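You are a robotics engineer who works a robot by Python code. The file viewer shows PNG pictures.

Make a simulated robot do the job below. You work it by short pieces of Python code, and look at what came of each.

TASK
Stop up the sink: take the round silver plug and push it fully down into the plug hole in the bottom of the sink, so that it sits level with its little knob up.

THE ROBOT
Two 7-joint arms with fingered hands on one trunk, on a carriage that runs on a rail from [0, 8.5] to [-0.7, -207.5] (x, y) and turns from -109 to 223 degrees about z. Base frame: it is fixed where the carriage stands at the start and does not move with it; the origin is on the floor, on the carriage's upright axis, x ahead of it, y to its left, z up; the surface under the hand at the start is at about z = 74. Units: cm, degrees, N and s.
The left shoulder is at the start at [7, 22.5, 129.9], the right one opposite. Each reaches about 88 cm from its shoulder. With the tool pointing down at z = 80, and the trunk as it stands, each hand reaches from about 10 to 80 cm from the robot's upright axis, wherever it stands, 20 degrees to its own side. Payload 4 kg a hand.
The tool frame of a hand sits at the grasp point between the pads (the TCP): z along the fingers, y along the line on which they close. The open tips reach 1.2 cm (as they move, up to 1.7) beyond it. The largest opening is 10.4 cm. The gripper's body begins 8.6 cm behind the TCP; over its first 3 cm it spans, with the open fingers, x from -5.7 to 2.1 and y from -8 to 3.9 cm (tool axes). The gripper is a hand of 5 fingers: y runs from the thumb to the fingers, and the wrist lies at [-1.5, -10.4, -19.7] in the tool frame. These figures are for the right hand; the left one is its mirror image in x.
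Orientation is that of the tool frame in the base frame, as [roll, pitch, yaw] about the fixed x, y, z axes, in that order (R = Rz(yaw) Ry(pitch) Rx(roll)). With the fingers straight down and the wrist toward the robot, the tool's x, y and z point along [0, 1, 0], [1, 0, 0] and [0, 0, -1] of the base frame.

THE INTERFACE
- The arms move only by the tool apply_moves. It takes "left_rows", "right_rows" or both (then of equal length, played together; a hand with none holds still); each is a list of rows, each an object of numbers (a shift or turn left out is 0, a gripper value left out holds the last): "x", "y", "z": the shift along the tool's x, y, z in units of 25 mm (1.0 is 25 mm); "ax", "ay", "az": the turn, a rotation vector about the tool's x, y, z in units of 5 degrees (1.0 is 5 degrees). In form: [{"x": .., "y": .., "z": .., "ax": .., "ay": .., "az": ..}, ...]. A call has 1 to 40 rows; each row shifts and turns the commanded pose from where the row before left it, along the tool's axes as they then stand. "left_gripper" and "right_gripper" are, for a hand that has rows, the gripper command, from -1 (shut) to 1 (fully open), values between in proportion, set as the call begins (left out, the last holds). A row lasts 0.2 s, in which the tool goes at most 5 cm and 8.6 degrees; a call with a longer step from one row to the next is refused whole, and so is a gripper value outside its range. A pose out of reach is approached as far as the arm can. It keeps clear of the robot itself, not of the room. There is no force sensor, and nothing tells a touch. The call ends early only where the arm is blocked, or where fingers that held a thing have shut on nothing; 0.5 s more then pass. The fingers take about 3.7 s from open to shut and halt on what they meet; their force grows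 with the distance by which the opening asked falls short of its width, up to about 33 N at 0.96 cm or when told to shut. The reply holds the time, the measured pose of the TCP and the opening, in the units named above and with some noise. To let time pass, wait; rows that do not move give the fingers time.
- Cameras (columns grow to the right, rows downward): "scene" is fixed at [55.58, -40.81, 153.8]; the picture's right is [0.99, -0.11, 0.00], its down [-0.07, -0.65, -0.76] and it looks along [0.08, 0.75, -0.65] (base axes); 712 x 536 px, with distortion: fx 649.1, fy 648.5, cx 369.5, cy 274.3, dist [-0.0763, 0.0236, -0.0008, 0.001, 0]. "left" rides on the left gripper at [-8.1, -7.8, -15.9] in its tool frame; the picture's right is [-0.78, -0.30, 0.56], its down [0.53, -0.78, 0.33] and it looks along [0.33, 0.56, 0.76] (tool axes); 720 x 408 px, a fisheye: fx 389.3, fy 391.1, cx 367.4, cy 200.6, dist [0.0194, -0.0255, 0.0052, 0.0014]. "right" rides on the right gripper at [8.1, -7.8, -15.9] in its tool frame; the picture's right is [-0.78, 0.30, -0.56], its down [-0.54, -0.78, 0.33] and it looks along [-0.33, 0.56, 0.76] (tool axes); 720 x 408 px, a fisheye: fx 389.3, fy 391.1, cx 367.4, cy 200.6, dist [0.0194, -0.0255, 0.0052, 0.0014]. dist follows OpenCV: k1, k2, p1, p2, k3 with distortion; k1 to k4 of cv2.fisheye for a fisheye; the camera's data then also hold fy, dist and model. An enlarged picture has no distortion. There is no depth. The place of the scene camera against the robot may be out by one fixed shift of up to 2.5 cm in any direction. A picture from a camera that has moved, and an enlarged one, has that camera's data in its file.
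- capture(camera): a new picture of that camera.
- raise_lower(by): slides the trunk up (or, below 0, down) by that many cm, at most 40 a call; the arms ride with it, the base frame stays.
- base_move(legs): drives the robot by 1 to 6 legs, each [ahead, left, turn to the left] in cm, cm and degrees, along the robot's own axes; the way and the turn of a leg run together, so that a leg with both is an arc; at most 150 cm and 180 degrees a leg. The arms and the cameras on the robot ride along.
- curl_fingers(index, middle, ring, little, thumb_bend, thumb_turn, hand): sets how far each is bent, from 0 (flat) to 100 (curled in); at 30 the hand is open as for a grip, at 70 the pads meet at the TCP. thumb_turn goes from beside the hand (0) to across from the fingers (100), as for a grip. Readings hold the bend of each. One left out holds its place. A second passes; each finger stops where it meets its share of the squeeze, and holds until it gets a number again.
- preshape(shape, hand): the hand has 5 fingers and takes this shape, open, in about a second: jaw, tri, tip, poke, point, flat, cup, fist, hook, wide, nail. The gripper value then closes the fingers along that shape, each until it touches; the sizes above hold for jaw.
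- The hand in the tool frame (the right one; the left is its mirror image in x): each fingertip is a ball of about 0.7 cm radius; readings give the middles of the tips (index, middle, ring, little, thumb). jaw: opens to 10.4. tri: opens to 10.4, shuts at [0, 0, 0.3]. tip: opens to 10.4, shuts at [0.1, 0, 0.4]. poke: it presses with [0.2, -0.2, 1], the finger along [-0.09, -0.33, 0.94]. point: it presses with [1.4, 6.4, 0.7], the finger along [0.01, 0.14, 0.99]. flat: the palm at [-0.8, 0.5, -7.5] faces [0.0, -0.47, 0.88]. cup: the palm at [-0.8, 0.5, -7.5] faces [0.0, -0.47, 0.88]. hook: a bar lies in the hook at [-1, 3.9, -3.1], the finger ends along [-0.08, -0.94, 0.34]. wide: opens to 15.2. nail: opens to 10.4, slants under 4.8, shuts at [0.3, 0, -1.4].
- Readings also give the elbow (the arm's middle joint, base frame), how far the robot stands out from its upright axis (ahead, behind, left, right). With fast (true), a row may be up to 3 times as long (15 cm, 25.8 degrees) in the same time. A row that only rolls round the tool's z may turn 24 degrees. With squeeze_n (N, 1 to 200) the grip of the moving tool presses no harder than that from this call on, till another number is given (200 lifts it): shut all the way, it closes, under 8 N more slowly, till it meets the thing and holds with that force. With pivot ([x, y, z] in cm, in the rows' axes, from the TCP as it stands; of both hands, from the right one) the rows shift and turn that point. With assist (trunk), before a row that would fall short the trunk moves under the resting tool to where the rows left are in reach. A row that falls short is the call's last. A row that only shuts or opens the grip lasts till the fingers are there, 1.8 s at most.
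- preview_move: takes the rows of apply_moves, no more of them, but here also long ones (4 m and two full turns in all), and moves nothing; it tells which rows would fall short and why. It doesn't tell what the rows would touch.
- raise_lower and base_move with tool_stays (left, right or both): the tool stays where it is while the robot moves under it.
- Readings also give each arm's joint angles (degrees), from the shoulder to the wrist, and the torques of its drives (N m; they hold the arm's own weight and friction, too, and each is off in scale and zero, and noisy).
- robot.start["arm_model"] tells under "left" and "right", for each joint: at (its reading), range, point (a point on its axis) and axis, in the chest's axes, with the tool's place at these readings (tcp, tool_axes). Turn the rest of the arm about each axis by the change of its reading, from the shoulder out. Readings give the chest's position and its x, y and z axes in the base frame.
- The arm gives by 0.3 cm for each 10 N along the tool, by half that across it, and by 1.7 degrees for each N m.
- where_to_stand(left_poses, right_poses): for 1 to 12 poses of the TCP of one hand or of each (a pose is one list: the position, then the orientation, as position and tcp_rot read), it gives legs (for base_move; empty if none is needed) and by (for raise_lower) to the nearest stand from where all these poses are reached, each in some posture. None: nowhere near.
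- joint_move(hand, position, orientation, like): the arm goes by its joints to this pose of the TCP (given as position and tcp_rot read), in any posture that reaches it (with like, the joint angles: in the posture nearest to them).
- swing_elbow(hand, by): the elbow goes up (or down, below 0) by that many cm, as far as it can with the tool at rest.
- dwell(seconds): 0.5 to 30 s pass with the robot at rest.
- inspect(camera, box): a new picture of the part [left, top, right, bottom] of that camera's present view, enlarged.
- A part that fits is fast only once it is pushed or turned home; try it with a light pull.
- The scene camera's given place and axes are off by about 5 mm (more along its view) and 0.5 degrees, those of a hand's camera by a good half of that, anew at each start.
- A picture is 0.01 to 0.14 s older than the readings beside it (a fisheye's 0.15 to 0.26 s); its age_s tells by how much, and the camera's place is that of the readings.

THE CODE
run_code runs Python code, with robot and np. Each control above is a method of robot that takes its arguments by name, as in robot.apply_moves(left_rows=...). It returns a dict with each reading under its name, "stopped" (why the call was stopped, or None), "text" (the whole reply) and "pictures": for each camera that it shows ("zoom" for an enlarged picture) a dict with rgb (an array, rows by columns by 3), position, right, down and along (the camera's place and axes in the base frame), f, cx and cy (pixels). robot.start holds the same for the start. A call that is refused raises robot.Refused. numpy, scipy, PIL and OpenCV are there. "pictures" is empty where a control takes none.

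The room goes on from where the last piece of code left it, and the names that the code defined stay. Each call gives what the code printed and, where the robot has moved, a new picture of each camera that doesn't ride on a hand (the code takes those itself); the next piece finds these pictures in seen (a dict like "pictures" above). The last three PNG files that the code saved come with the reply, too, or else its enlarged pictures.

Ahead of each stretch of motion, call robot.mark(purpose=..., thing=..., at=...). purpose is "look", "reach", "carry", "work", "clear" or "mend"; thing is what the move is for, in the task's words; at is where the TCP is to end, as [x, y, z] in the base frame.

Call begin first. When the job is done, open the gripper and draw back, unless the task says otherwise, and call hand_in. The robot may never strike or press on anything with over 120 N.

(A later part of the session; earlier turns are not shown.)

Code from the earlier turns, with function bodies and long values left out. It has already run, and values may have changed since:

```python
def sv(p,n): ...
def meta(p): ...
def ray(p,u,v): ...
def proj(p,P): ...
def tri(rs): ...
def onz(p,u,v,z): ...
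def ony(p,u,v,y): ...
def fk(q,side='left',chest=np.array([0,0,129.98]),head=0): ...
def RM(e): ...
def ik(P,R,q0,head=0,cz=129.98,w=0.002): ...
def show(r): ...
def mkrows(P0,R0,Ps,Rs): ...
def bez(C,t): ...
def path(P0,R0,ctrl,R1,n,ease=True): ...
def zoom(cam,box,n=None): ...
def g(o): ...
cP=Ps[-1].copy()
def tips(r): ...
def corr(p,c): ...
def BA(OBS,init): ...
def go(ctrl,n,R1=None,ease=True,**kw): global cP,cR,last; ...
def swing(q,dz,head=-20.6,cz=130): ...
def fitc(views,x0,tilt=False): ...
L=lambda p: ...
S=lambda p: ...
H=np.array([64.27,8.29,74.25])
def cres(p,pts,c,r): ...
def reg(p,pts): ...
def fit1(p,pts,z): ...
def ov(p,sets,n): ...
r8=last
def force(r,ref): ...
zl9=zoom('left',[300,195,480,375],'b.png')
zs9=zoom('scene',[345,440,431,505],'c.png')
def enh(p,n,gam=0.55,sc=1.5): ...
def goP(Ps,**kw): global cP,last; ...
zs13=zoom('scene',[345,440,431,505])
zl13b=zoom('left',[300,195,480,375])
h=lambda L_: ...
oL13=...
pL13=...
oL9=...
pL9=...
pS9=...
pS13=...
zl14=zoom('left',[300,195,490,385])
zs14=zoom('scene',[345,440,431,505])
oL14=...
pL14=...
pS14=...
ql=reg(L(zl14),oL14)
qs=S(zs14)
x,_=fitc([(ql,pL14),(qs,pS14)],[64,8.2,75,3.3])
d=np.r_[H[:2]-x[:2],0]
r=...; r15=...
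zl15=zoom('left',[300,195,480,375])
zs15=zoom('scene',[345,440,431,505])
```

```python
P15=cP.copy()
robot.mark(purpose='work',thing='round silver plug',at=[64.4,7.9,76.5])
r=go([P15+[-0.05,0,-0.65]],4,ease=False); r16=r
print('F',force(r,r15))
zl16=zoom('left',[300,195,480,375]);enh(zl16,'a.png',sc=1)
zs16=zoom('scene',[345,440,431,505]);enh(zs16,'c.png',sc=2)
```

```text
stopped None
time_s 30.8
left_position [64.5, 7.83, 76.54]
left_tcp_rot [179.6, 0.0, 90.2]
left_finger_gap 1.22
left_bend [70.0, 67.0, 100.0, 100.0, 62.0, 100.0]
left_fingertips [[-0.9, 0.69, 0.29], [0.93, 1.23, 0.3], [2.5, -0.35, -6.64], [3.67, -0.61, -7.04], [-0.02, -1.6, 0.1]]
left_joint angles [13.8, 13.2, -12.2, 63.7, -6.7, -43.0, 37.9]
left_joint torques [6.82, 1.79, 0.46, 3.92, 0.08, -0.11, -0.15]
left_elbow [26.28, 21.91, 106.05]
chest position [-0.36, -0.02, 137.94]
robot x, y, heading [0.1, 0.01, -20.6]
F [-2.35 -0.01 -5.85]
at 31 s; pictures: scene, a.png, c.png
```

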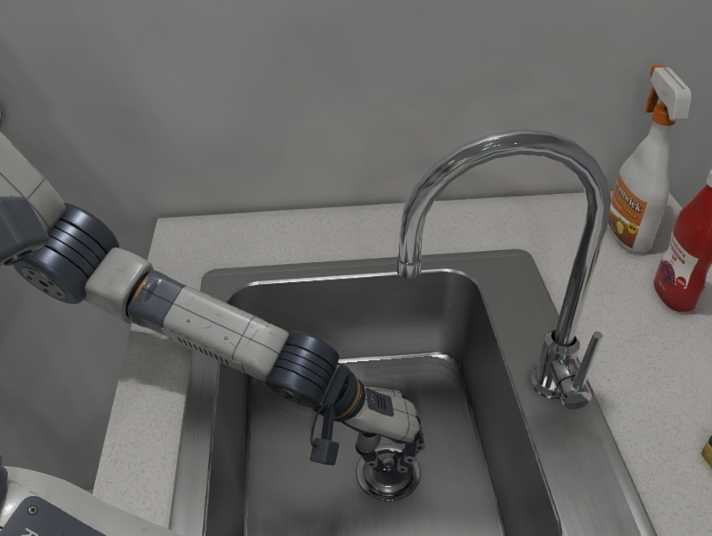

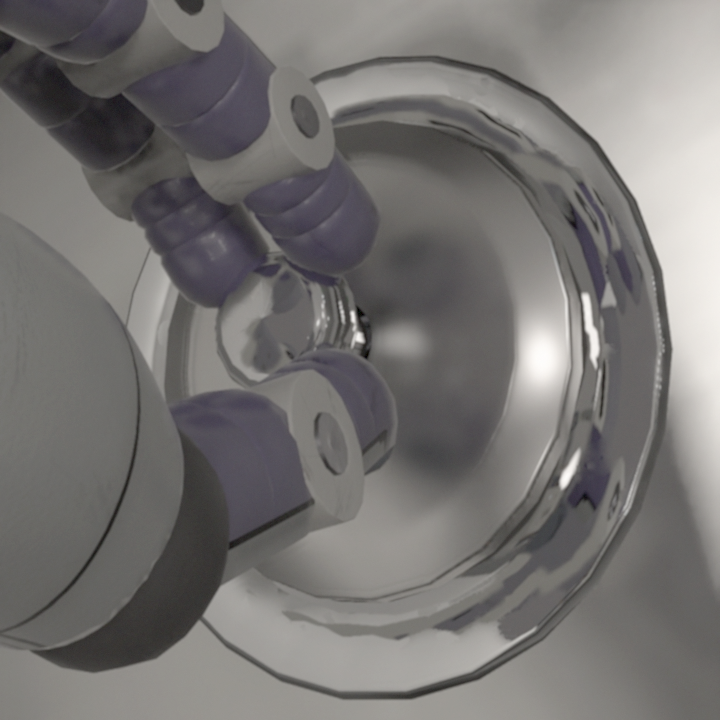

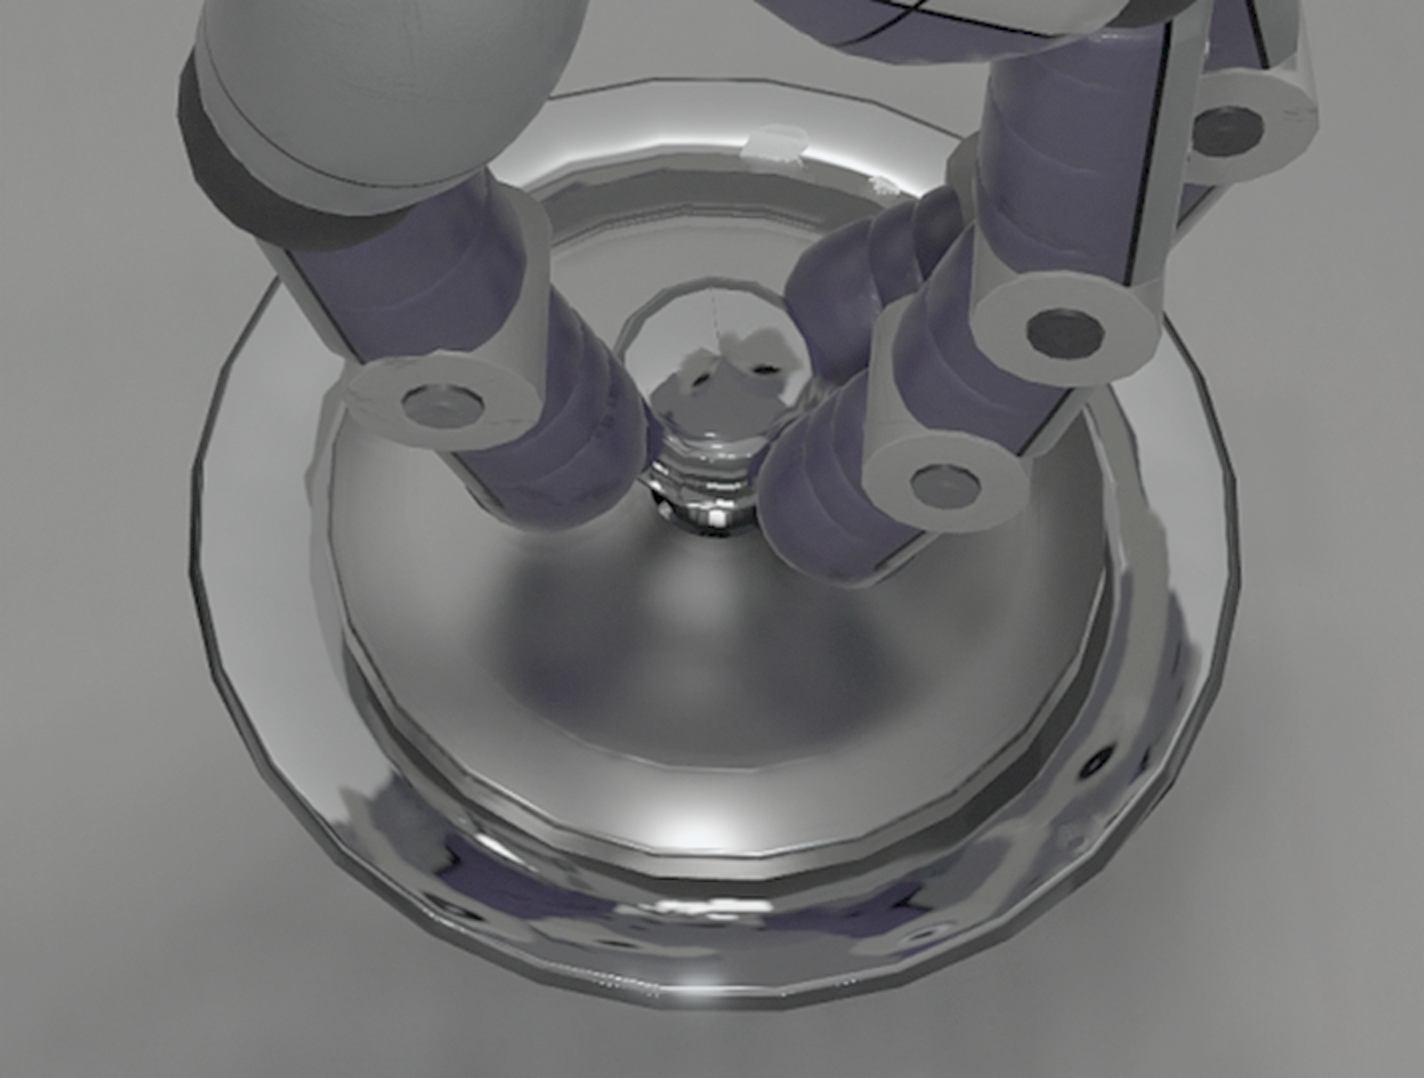

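```python
robot.mark(purpose='work',thing='round silver plug',at=[64.3,7.9,76.5])
r=goP([P15+[-0.02,0,-0.25],P15+[-0.02,0,-0.22],P15+[-0.02,0,-0.22],P15+[-0.1,0.1,-0.22],P15+[-0.25,0.2,-0.25]],left_gripper=g(3.0)); r17=r
print('F',force(r,r15))
zl17=zoom('left',[300,195,480,375]);enh(zl17,'a.png',sc=1)
zs17=zoom('scene',[345,440,431,505]);enh(zs17,'c.png',sc=2)
```

```text
stopped None
time_s 32.3
left_position [64.31, 8.14, 76.43]
left_tcp_rot [179.8, 0.1, 90.2]
left_finger_gap 3.19
left_bend [59.0, 58.0, 96.0, 97.0, 57.0, 100.0]
left_fingertips [[-0.95, 2.2, 0.39], [0.88, 2.14, 0.42], [2.49, -0.7, -5.68], [3.67, -0.77, -6.27], [-0.02, -2.24, 0.28]]
left_joint angles [13.3, 13.4, -12.1, 64.4, -6.3, -43.4, 37.7]
left_joint torques [10.19, 3.35, 1.81, 6.87, -0.2, 0.63, -0.13]
left_elbow [25.89, 22.2, 106.22]
chest position [0.1, -0.06, 137.9]
robot x, y, heading [0.1, 0.01, -20.6]
F [-1.7   0.73  1.63]
at 32 s; pictures: scene, a.png, c.png
```

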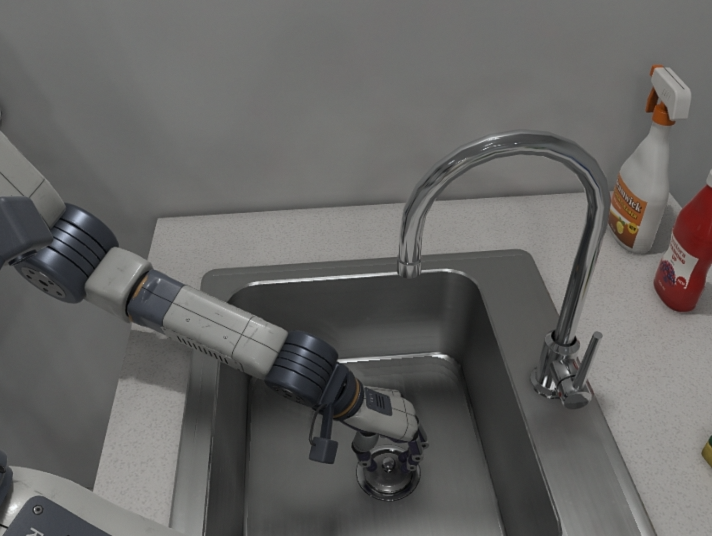

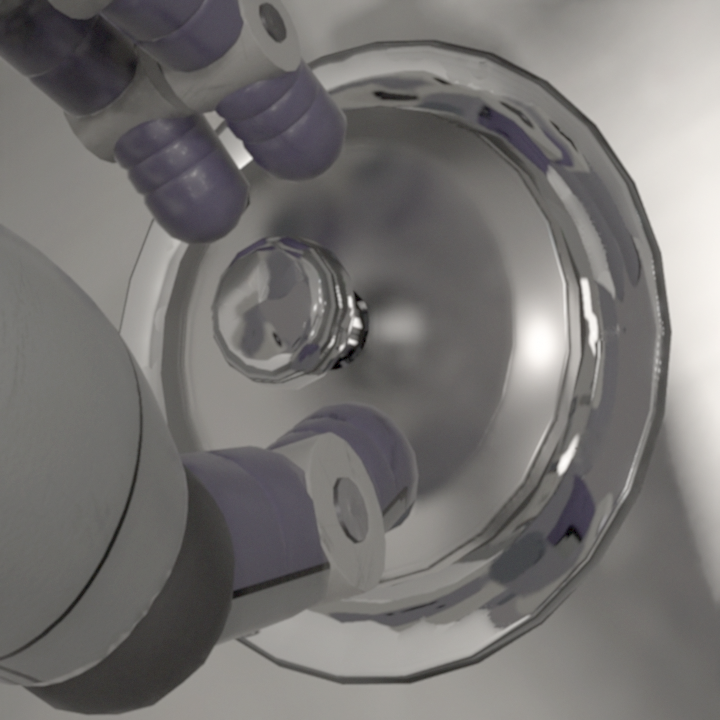

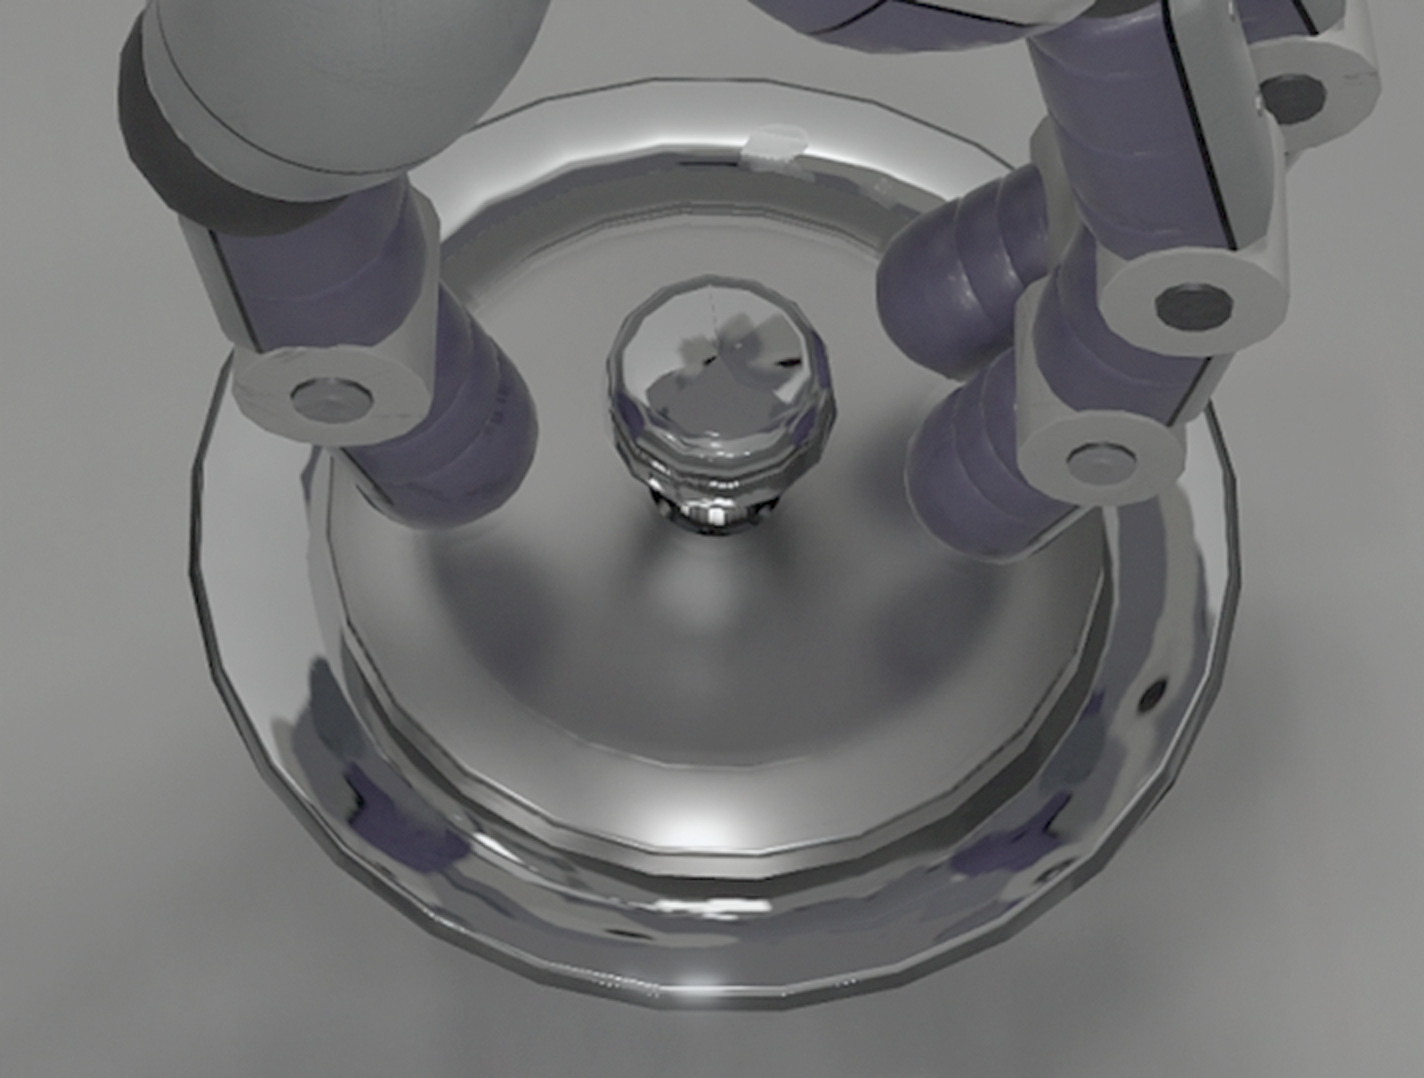

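```python
P17=cP.copy();print(P17)
robot.mark(purpose='work',thing='round silver plug',at=[64.2,8.1,75.8])
dz=[0.35,0.7,1.1,1.5,1.9,2.3,2.7]
r=goP([P17+[-0.13*k,0,-k] for k in dz]); r18=r
print('F',force(r,r15))
zl18=zoom('left',[290,190,470,370]);enh(zl18,'a.png',sc=1)
zs18=zoom('scene',[345,440,431,505]);enh(zs18,'c.png',sc=2)
```

```text
[64.04  8.12 76.53]
stopped None
time_s 34.2
left_position [63.98, 7.83, 75.66]
left_tcp_rot [-179.8, 0.5, 89.9]
left_finger_gap 2.92
left_bend [65.0, 63.0, 99.0, 100.0, 57.0, 100.0]
left_fingertips [[-0.8, 1.41, 0.18], [0.91, 1.88, 0.19], [2.46, -0.65, -6.21], [3.63, -0.68, -6.73], [0.19, -1.97, 0.06]]
left_joint angles [14.4, 12.8, -12.3, 60.9, -5.8, -41.4, 37.2]
left_joint torques [-0.4, 1.15, -0.93, -3.52, 0.12, -0.42, -0.24]
left_elbow [26.47, 21.77, 106.18]
chest position [-0.77, 0.1, 137.83]
robot x, y, heading [0.1, 0.01, -20.6]
F [ 10.07  -2.25 -34.31]
at 34 s; pictures: scene, a.png, c.png
```

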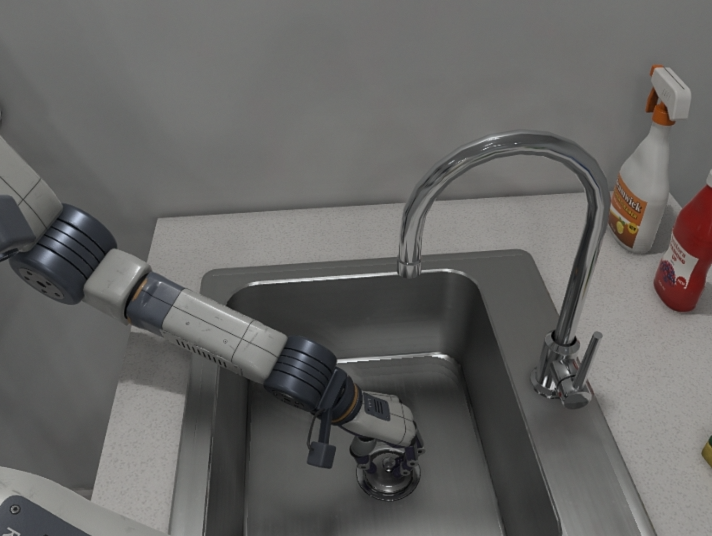

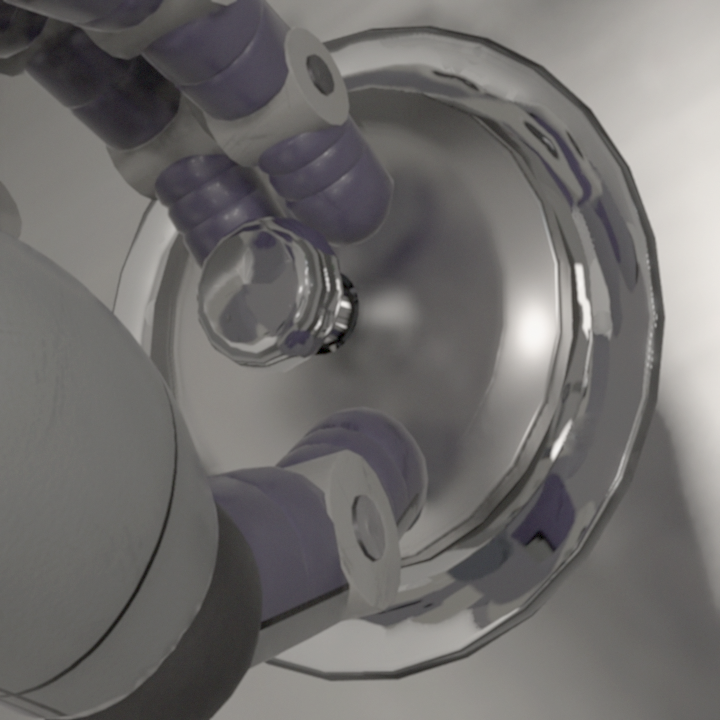

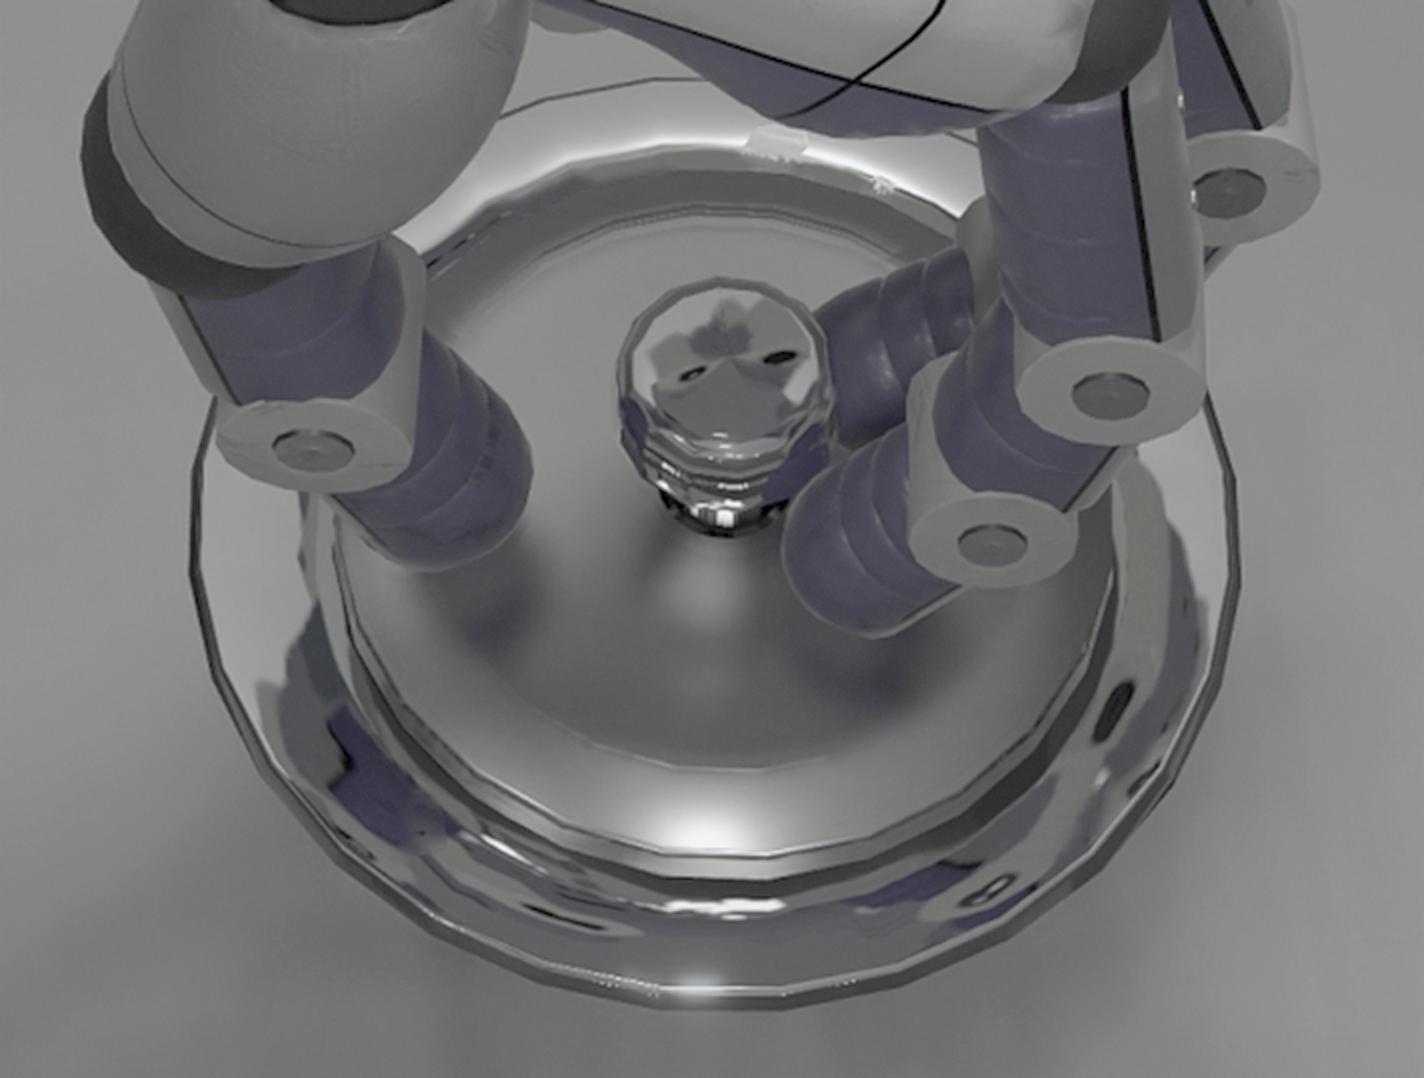

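```python
robot.mark(purpose='work',thing='round silver plug',at=[64.2,8.0,76.8])
r=goP([P17+[-0.2,0,-1.5],P17+[-0.08,-0.03,-0.3],P17+[0,-0.15,0.27]]); r19=r
print('F',force(r,r15))
zl19=zoom('left',[300,195,480,375]);enh(zl19,'a.png',sc=2)
zs19=zoom('scene',[345,440,431,505]);enh(zs19,'c.png',sc=2)
```

```text
stopped None
time_s 35.3
left_position [64.28, 7.91, 76.87]
left_tcp_rot [179.9, 0.0, 90.0]
left_finger_gap 2.99
left_bend [59.0, 59.0, 96.0, 97.0, 58.0, 100.0]
left_fingertips [[-0.92, 2.2, 0.44], [0.84, 2.09, 0.36], [2.52, -0.69, -5.71], [3.63, -0.83, -6.37], [-0.06, -2.25, 0.29]]
left_joint angles [13.2, 13.2, -11.9, 65.1, -6.3, -44.1, 37.2]
left_joint torques [10.31, 2.2, 1.46, 6.38, -0.25, 0.73, -0.06]
left_elbow [25.79, 22.2, 105.97]
chest position [-0.05, -0.06, 137.93]
robot x, y, heading [0.1, 0.01, -20.7]
F [ 0.08 -0.28 -1.12]
at 35 s; pictures: scene, a.png, c.png
```

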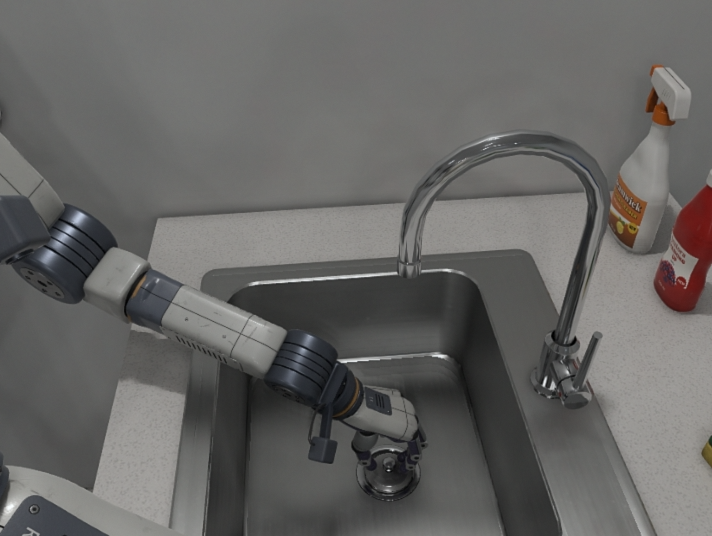

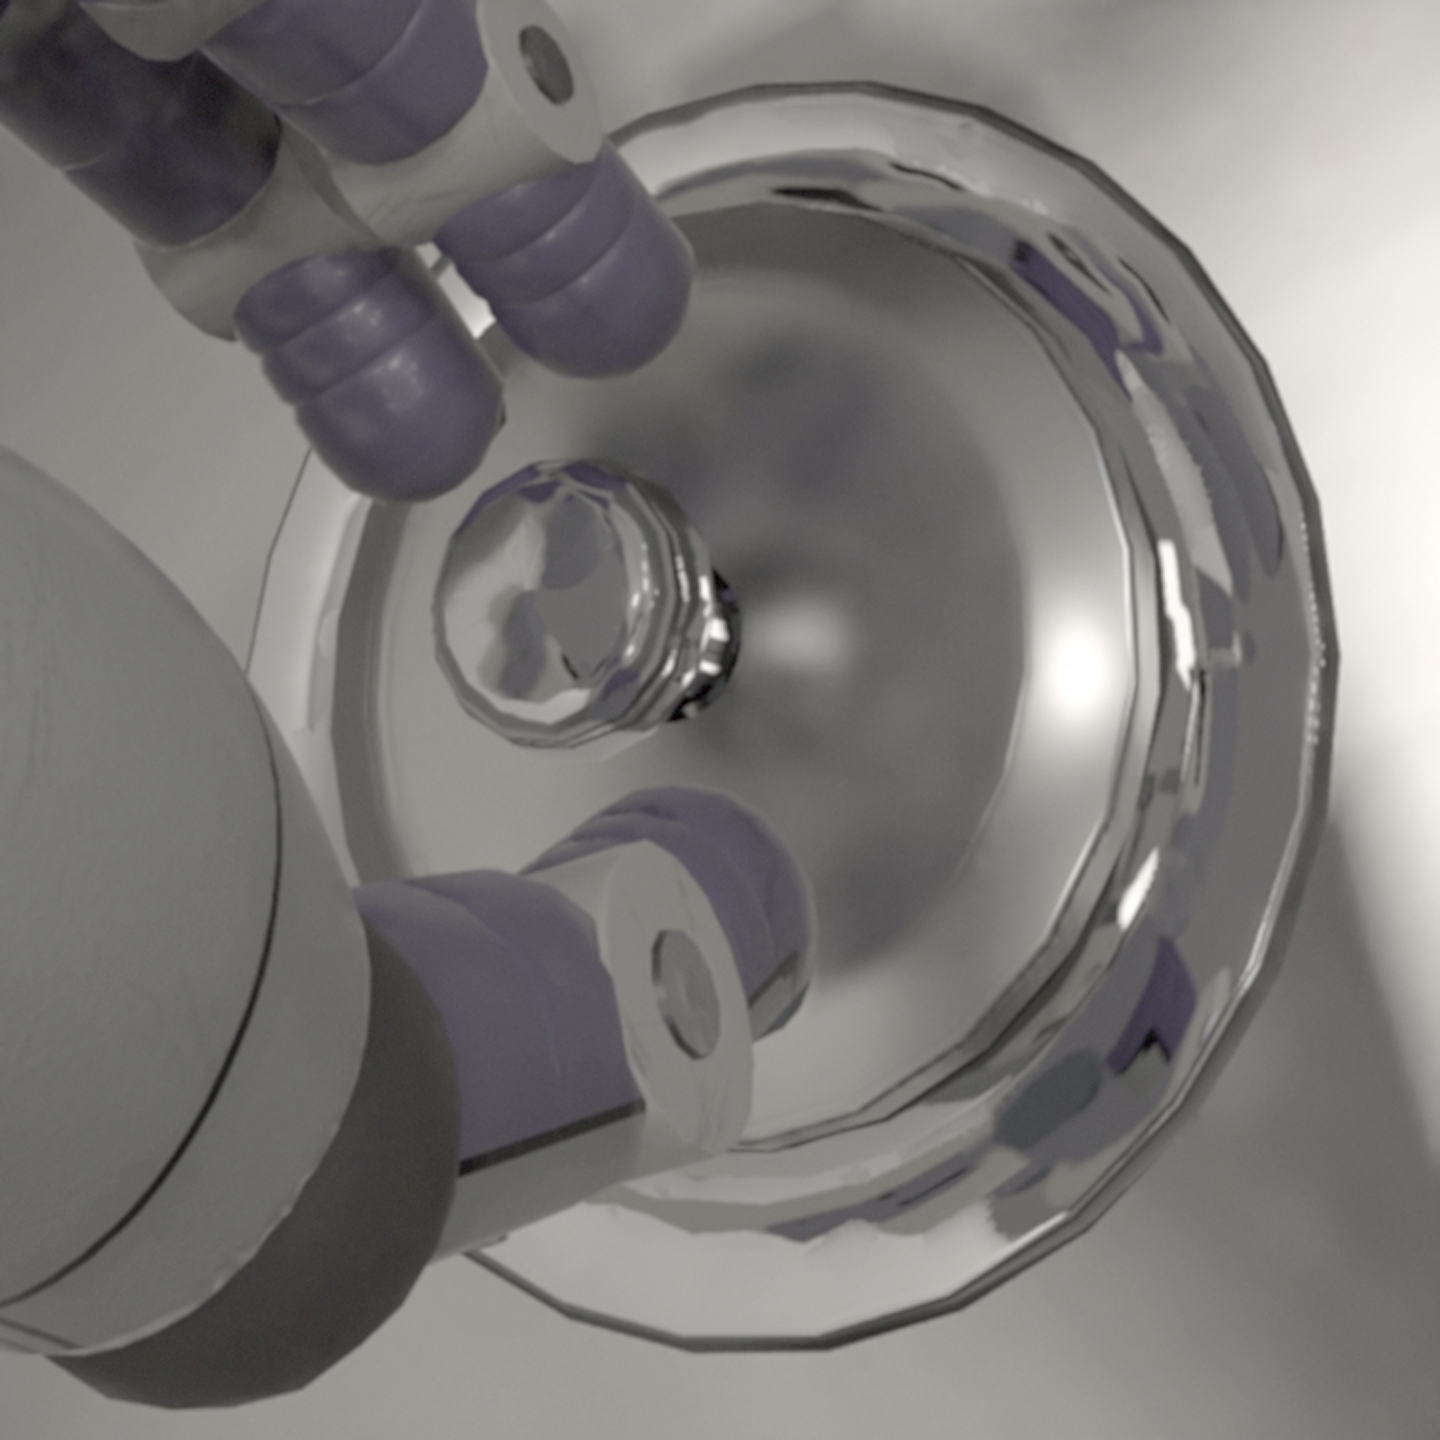

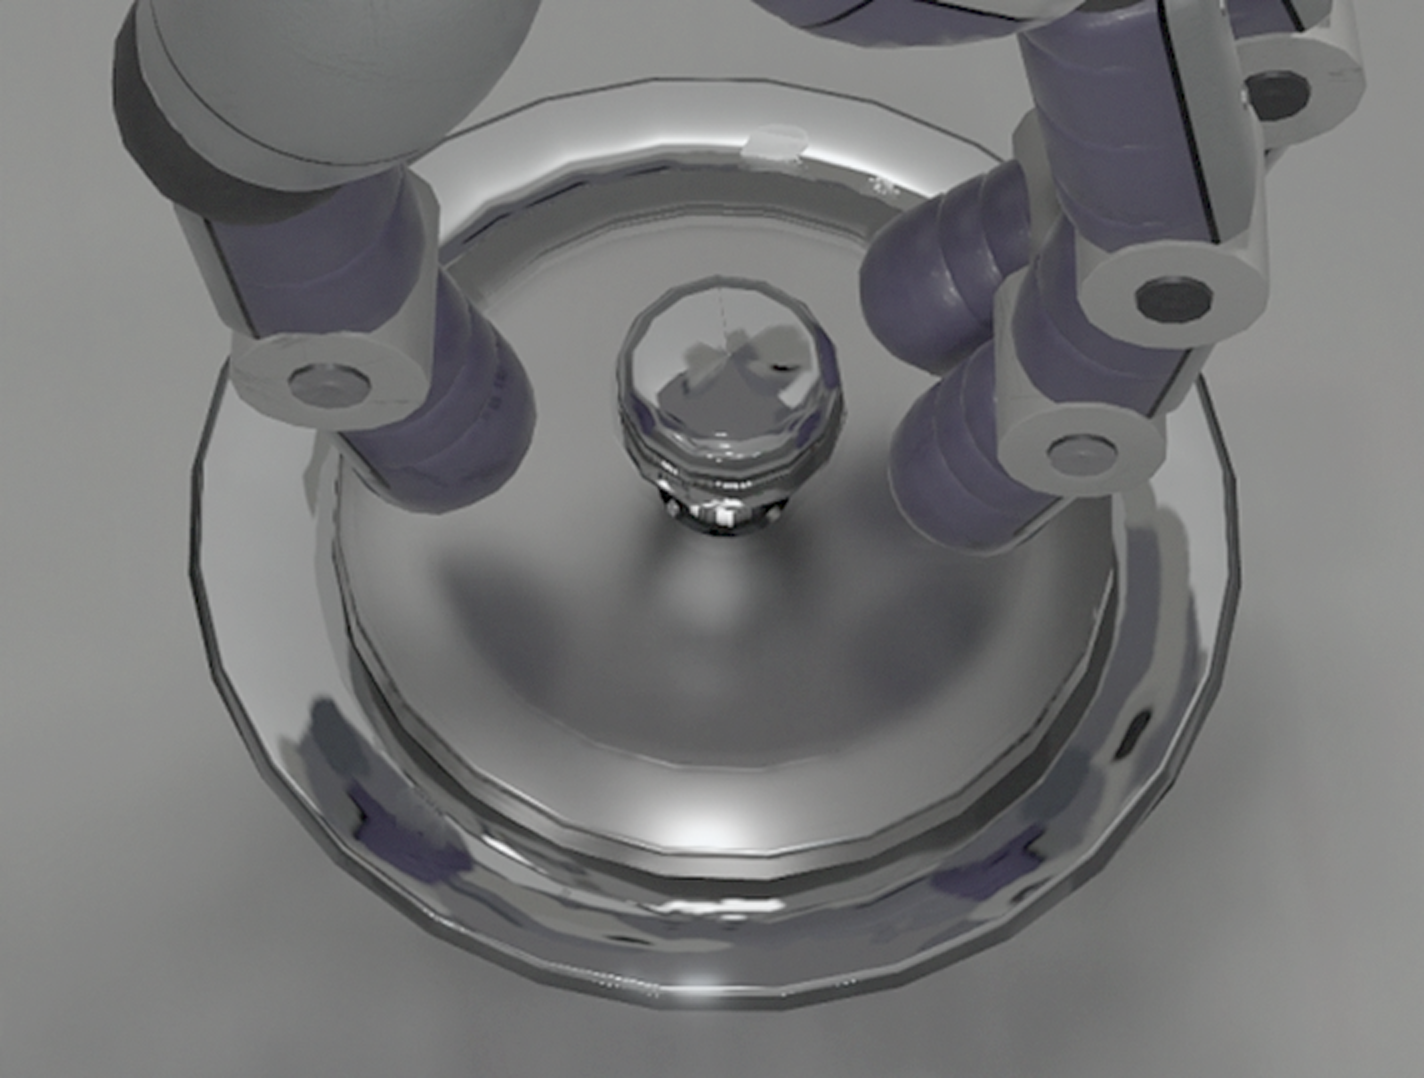

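```python
robot.mark(purpose='work',thing='round silver plug',at=[64.4,8.0,77.1])
P19=cP+[0.2,0.03,0]
r=goP([P19],left_gripper=-1,squeeze_n=10)
if r['left_finger_gap']>1.8:
    r=robot.apply_moves(left_rows=[{},{}]);show(r)
r20=r
zs20=zoom('scene',[345,440,431,505]);enh(zs20,'b.png',sc=2)
r=go([P19+[0,0,0.3]],2,ease=False);r21=r
print('F',force(r,r20))
zl21=zoom('left',[300,195,480,375]);enh(zl21,'a.png',sc=2)
zs21=zoom('scene',[345,440,431,505]);enh(zs21,'c.png',sc=2)
```

```text
stopped None
time_s 36.0
left_position [64.43, 7.92, 76.88]
left_tcp_rot [179.8, 0.1, 90.0]
left_finger_gap 1.09
left_bend [65.0, 64.0, 95.0, 96.0, 65.0, 100.0]
left_fingertips [[-0.91, 1.27, 0.41], [0.97, 1.43, 0.53], [2.56, -0.76, -5.59], [3.71, -0.85, -6.19], [-0.05, -1.67, 0.4]]
left_joint angles [13.4, 13.2, -11.9, 65.0, -6.2, -44.1, 37.1]
left_joint torques [10.29, 2.56, 1.52, 6.05, -0.22, 0.59, -0.11]
left_elbow [25.95, 22.12, 106.04]
chest position [-0.01, -0.05, 137.95]
robot x, y, heading [0.1, 0.01, -20.6]
stopped None
time_s 36.9
left_position [64.44, 7.98, 77.16]
left_tcp_rot [179.9, 0.1, 90.0]
left_finger_gap 1.13
left_bend [68.0, 64.0, 98.0, 100.0, 65.0, 100.0]
left_fingertips [[-0.9, 0.86, 0.38], [0.95, 1.36, 0.4], [2.45, -0.72, -5.99], [3.55, -0.78, -6.59], [-0.04, -1.46, 0.32]]
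left_joint angles [13.3, 13.4, -11.8, 65.5, -6.0, -44.5, 36.9]
left_joint torques [10.81, 3.25, 1.5, 6.89, -0.2, 0.78, -0.15]
left_elbow [26.19, 22.21, 105.93]
chest position [-0.01, -0.04, 137.94]
robot x, y, heading [0.1, 0.01, -20.6]
F [-0.44  0.05  2.22]
at 37 s; pictures: scene, b.png, a.png, c.png
```

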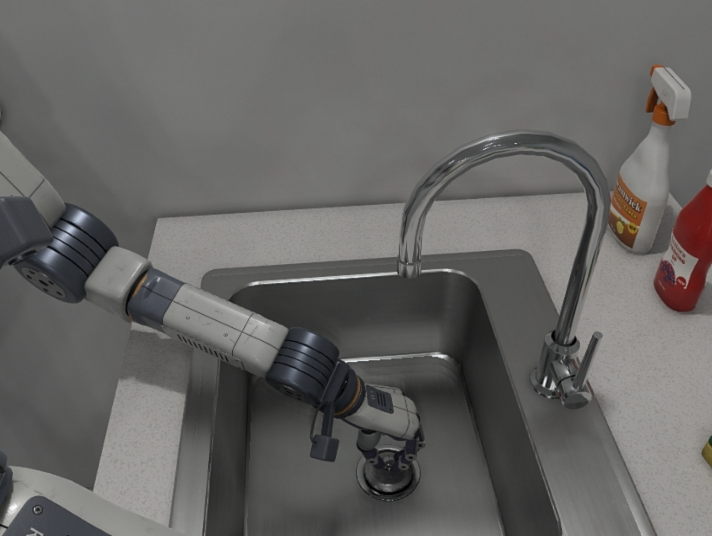

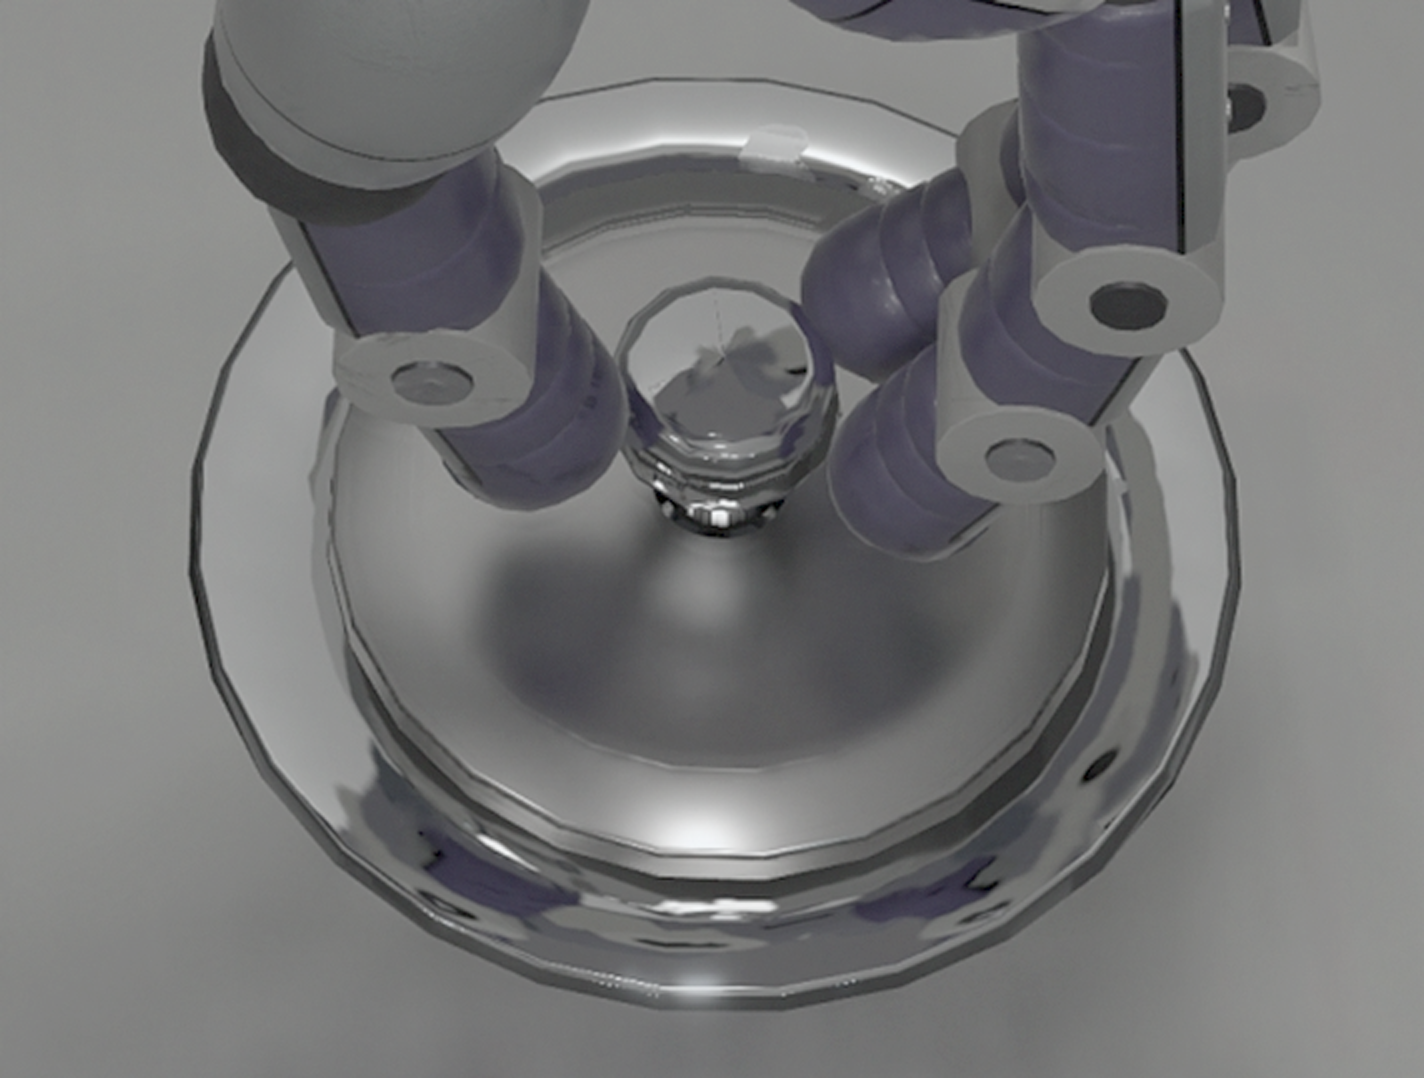

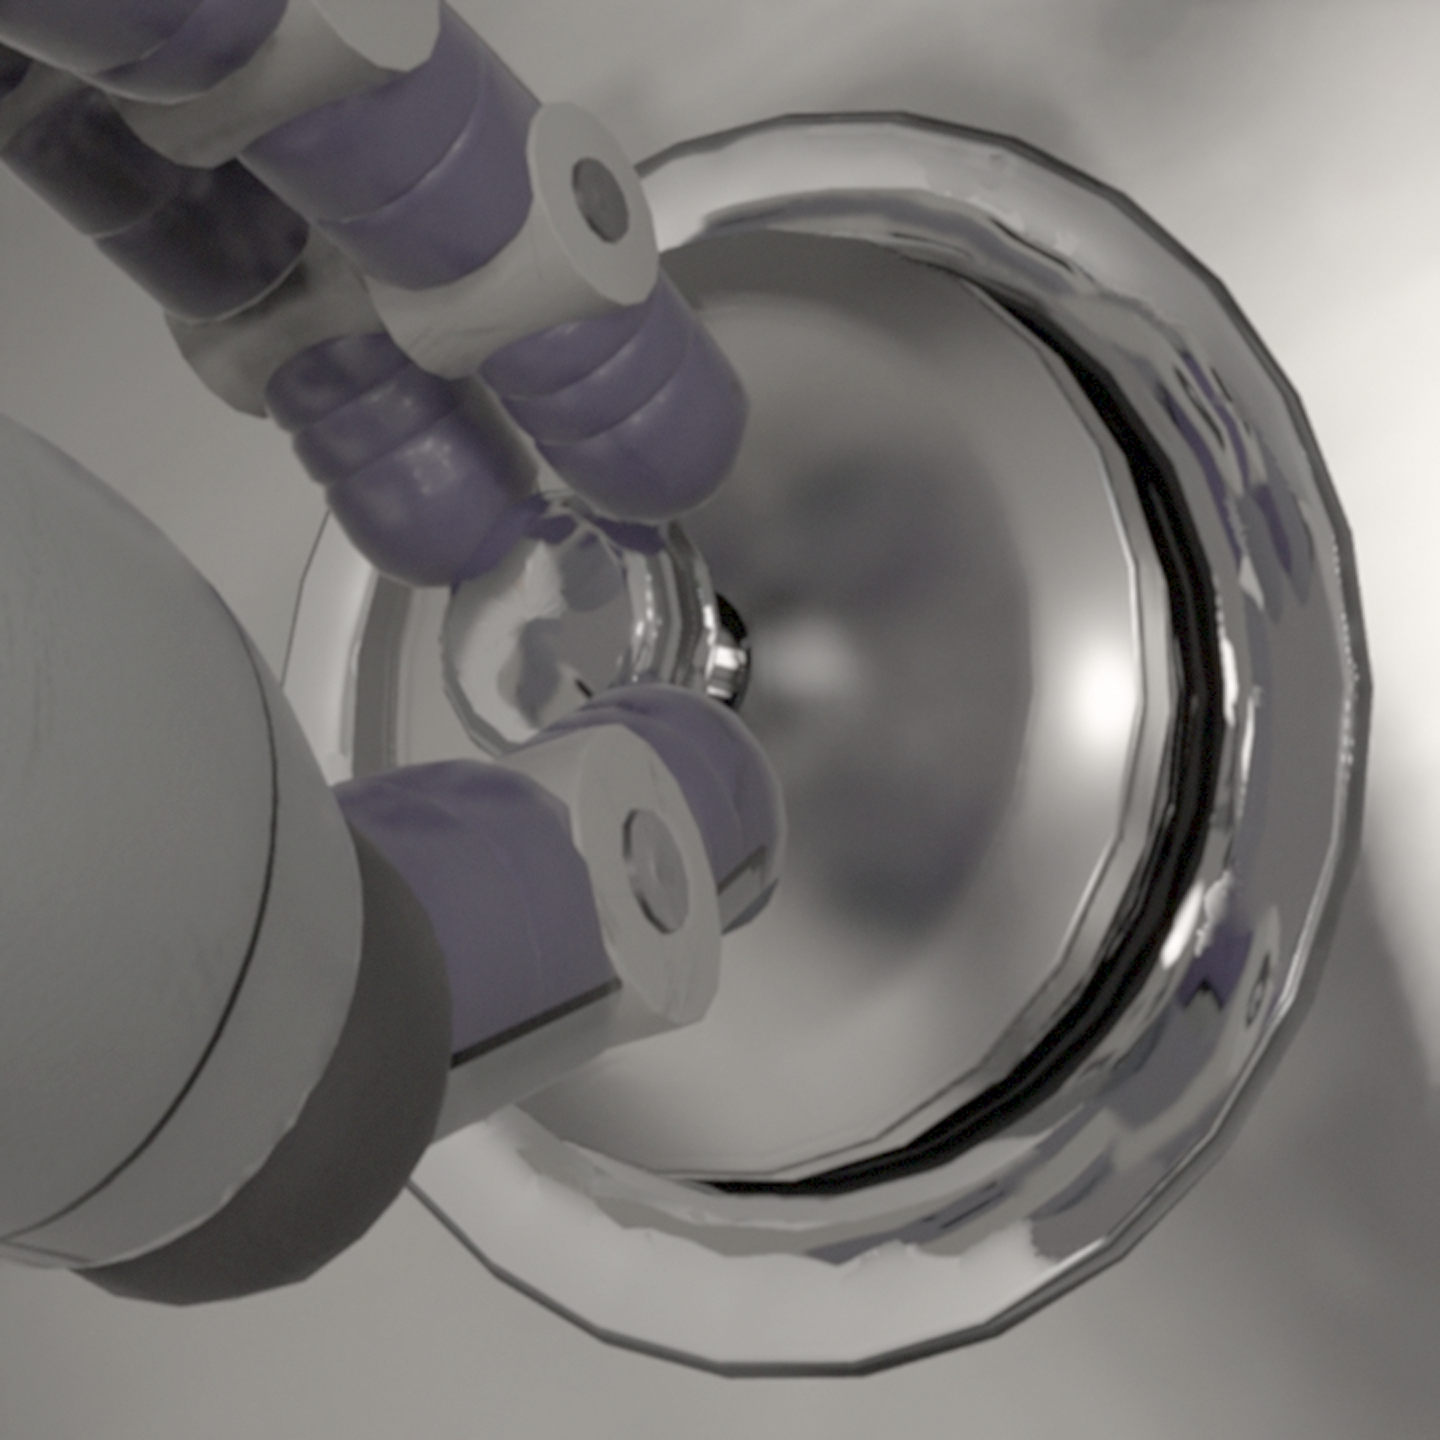

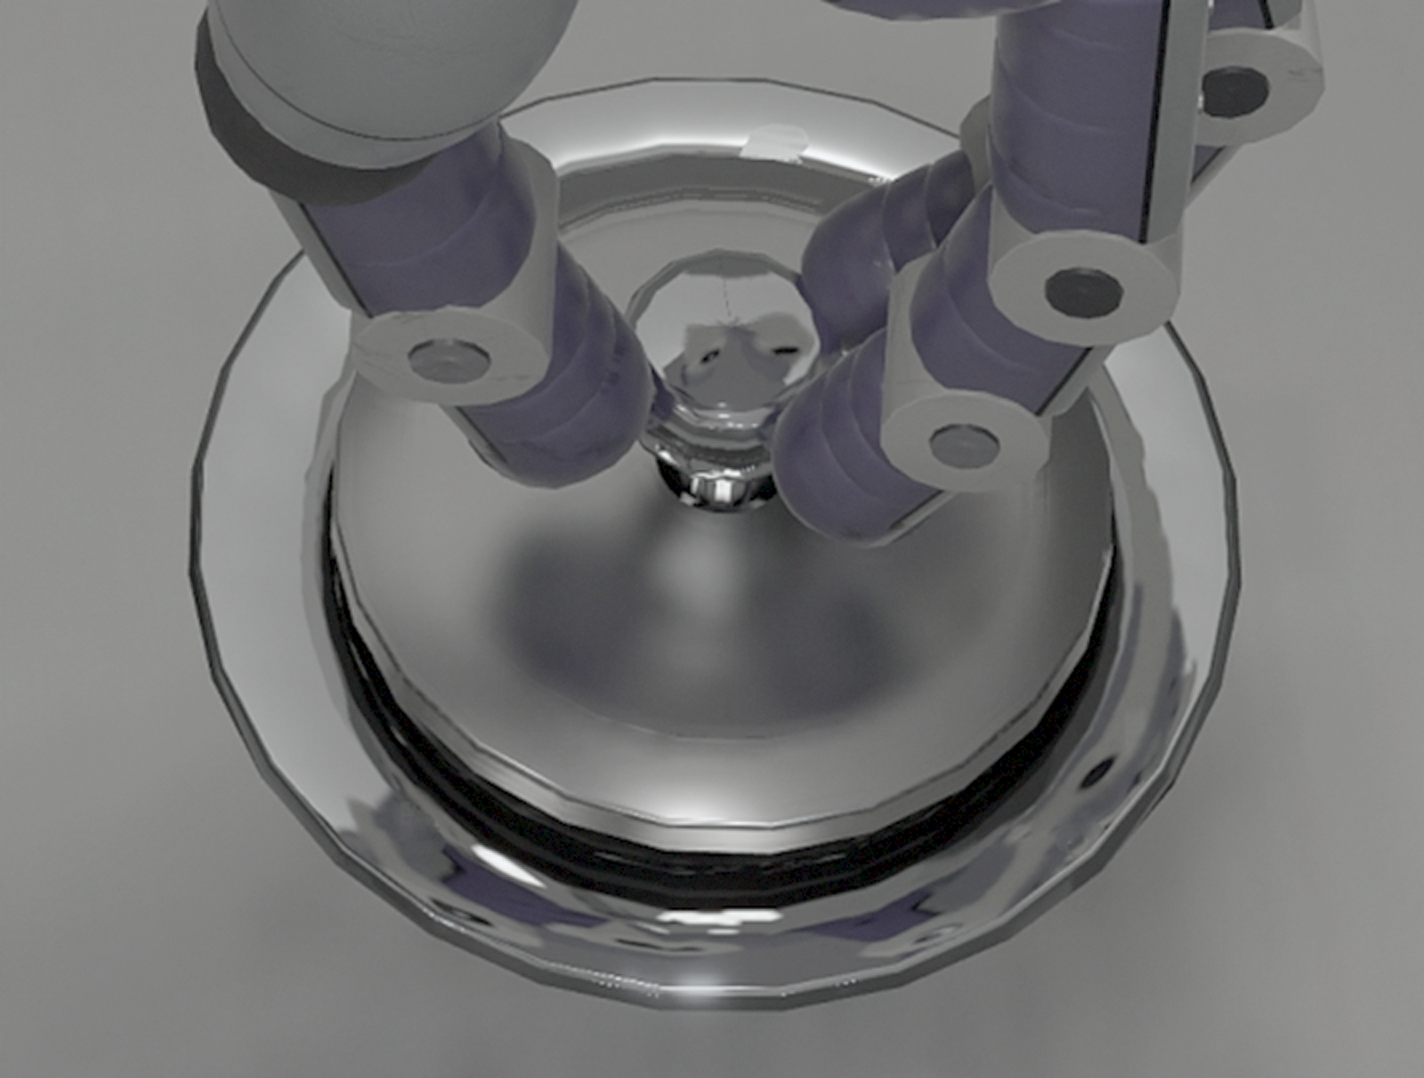

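```python
P22=P19+[-0.1,-0.07,0]
robot.mark(purpose='work',thing='round silver plug',at=[64.35,7.9,76.6])
r=goP([P22+[0,0,k] for k in (1.0,2.0,3.0,3.5,3.5,2.9,2.0,1.2,0.6,0.25,0.0)],squeeze_n=15);r22=r
zs22=zoom('scene',[345,440,431,505]);enh(zs22,'b.png',sc=2)
r=goP([P22+[-0.08*k,0,-k] for k in (0.25,0.5,0.75,1.0,1.0)]);r23=r
print('F',force(r,r15))
zl23=zoom('left',[300,195,480,375]);enh(zl23,'a.png',sc=1)
zs23=zoom('scene',[345,440,431,505]);enh(zs23,'c.png',sc=2)
```

```text
stopped None
time_s 39.4
left_position [64.18, 7.86, 77.07]
left_tcp_rot [179.9, 0.1, 90.0]
left_finger_gap 0.98
left_bend [69.0, 64.0, 100.0, 100.0, 66.0, 100.0]
left_fingertips [[-0.85, 0.78, 0.4], [1.03, 1.4, 0.36], [2.56, -0.35, -6.6], [3.71, -0.55, -7.06], [0.09, -1.29, 0.31]]
left_joint angles [13.4, 13.7, -12.7, 65.1, -6.0, -44.2, 37.9]
left_joint torques [11.0, 2.96, 1.69, 6.35, -0.34, 0.7, -0.07]
left_elbow [26.12, 22.39, 106.44]
chest position [-0.01, -0.04, 137.98]
robot x, y, heading [0.1, 0.01, -20.6]
stopped None
time_s 40.5
left_position [64.36, 7.9, 76.69]
left_tcp_rot [179.4, 0.0, 90.0]
left_finger_gap 1.08
left_bend [71.0, 66.0, 100.0, 100.0, 66.0, 100.0]
left_fingertips [[-0.79, 0.7, 0.32], [0.98, 1.26, 0.29], [2.56, -0.35, -6.6], [3.71, -0.55, -7.06], [-0.07, -1.46, 0.35]]
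left_joint angles [13.8, 13.3, -12.7, 63.4, -6.7, -42.7, 38.3]
left_joint torques [6.41, 2.0, 0.74, 2.26, -0.06, -0.15, -0.2]
left_elbow [25.93, 22.21, 106.5]
chest position [-0.17, -0.01, 137.99]
robot x, y, heading [0.1, 0.01, -20.7]
F [  1.31   0.25 -11.72]
at 40 s; pictures: scene, b.png, a.png, c.png
```

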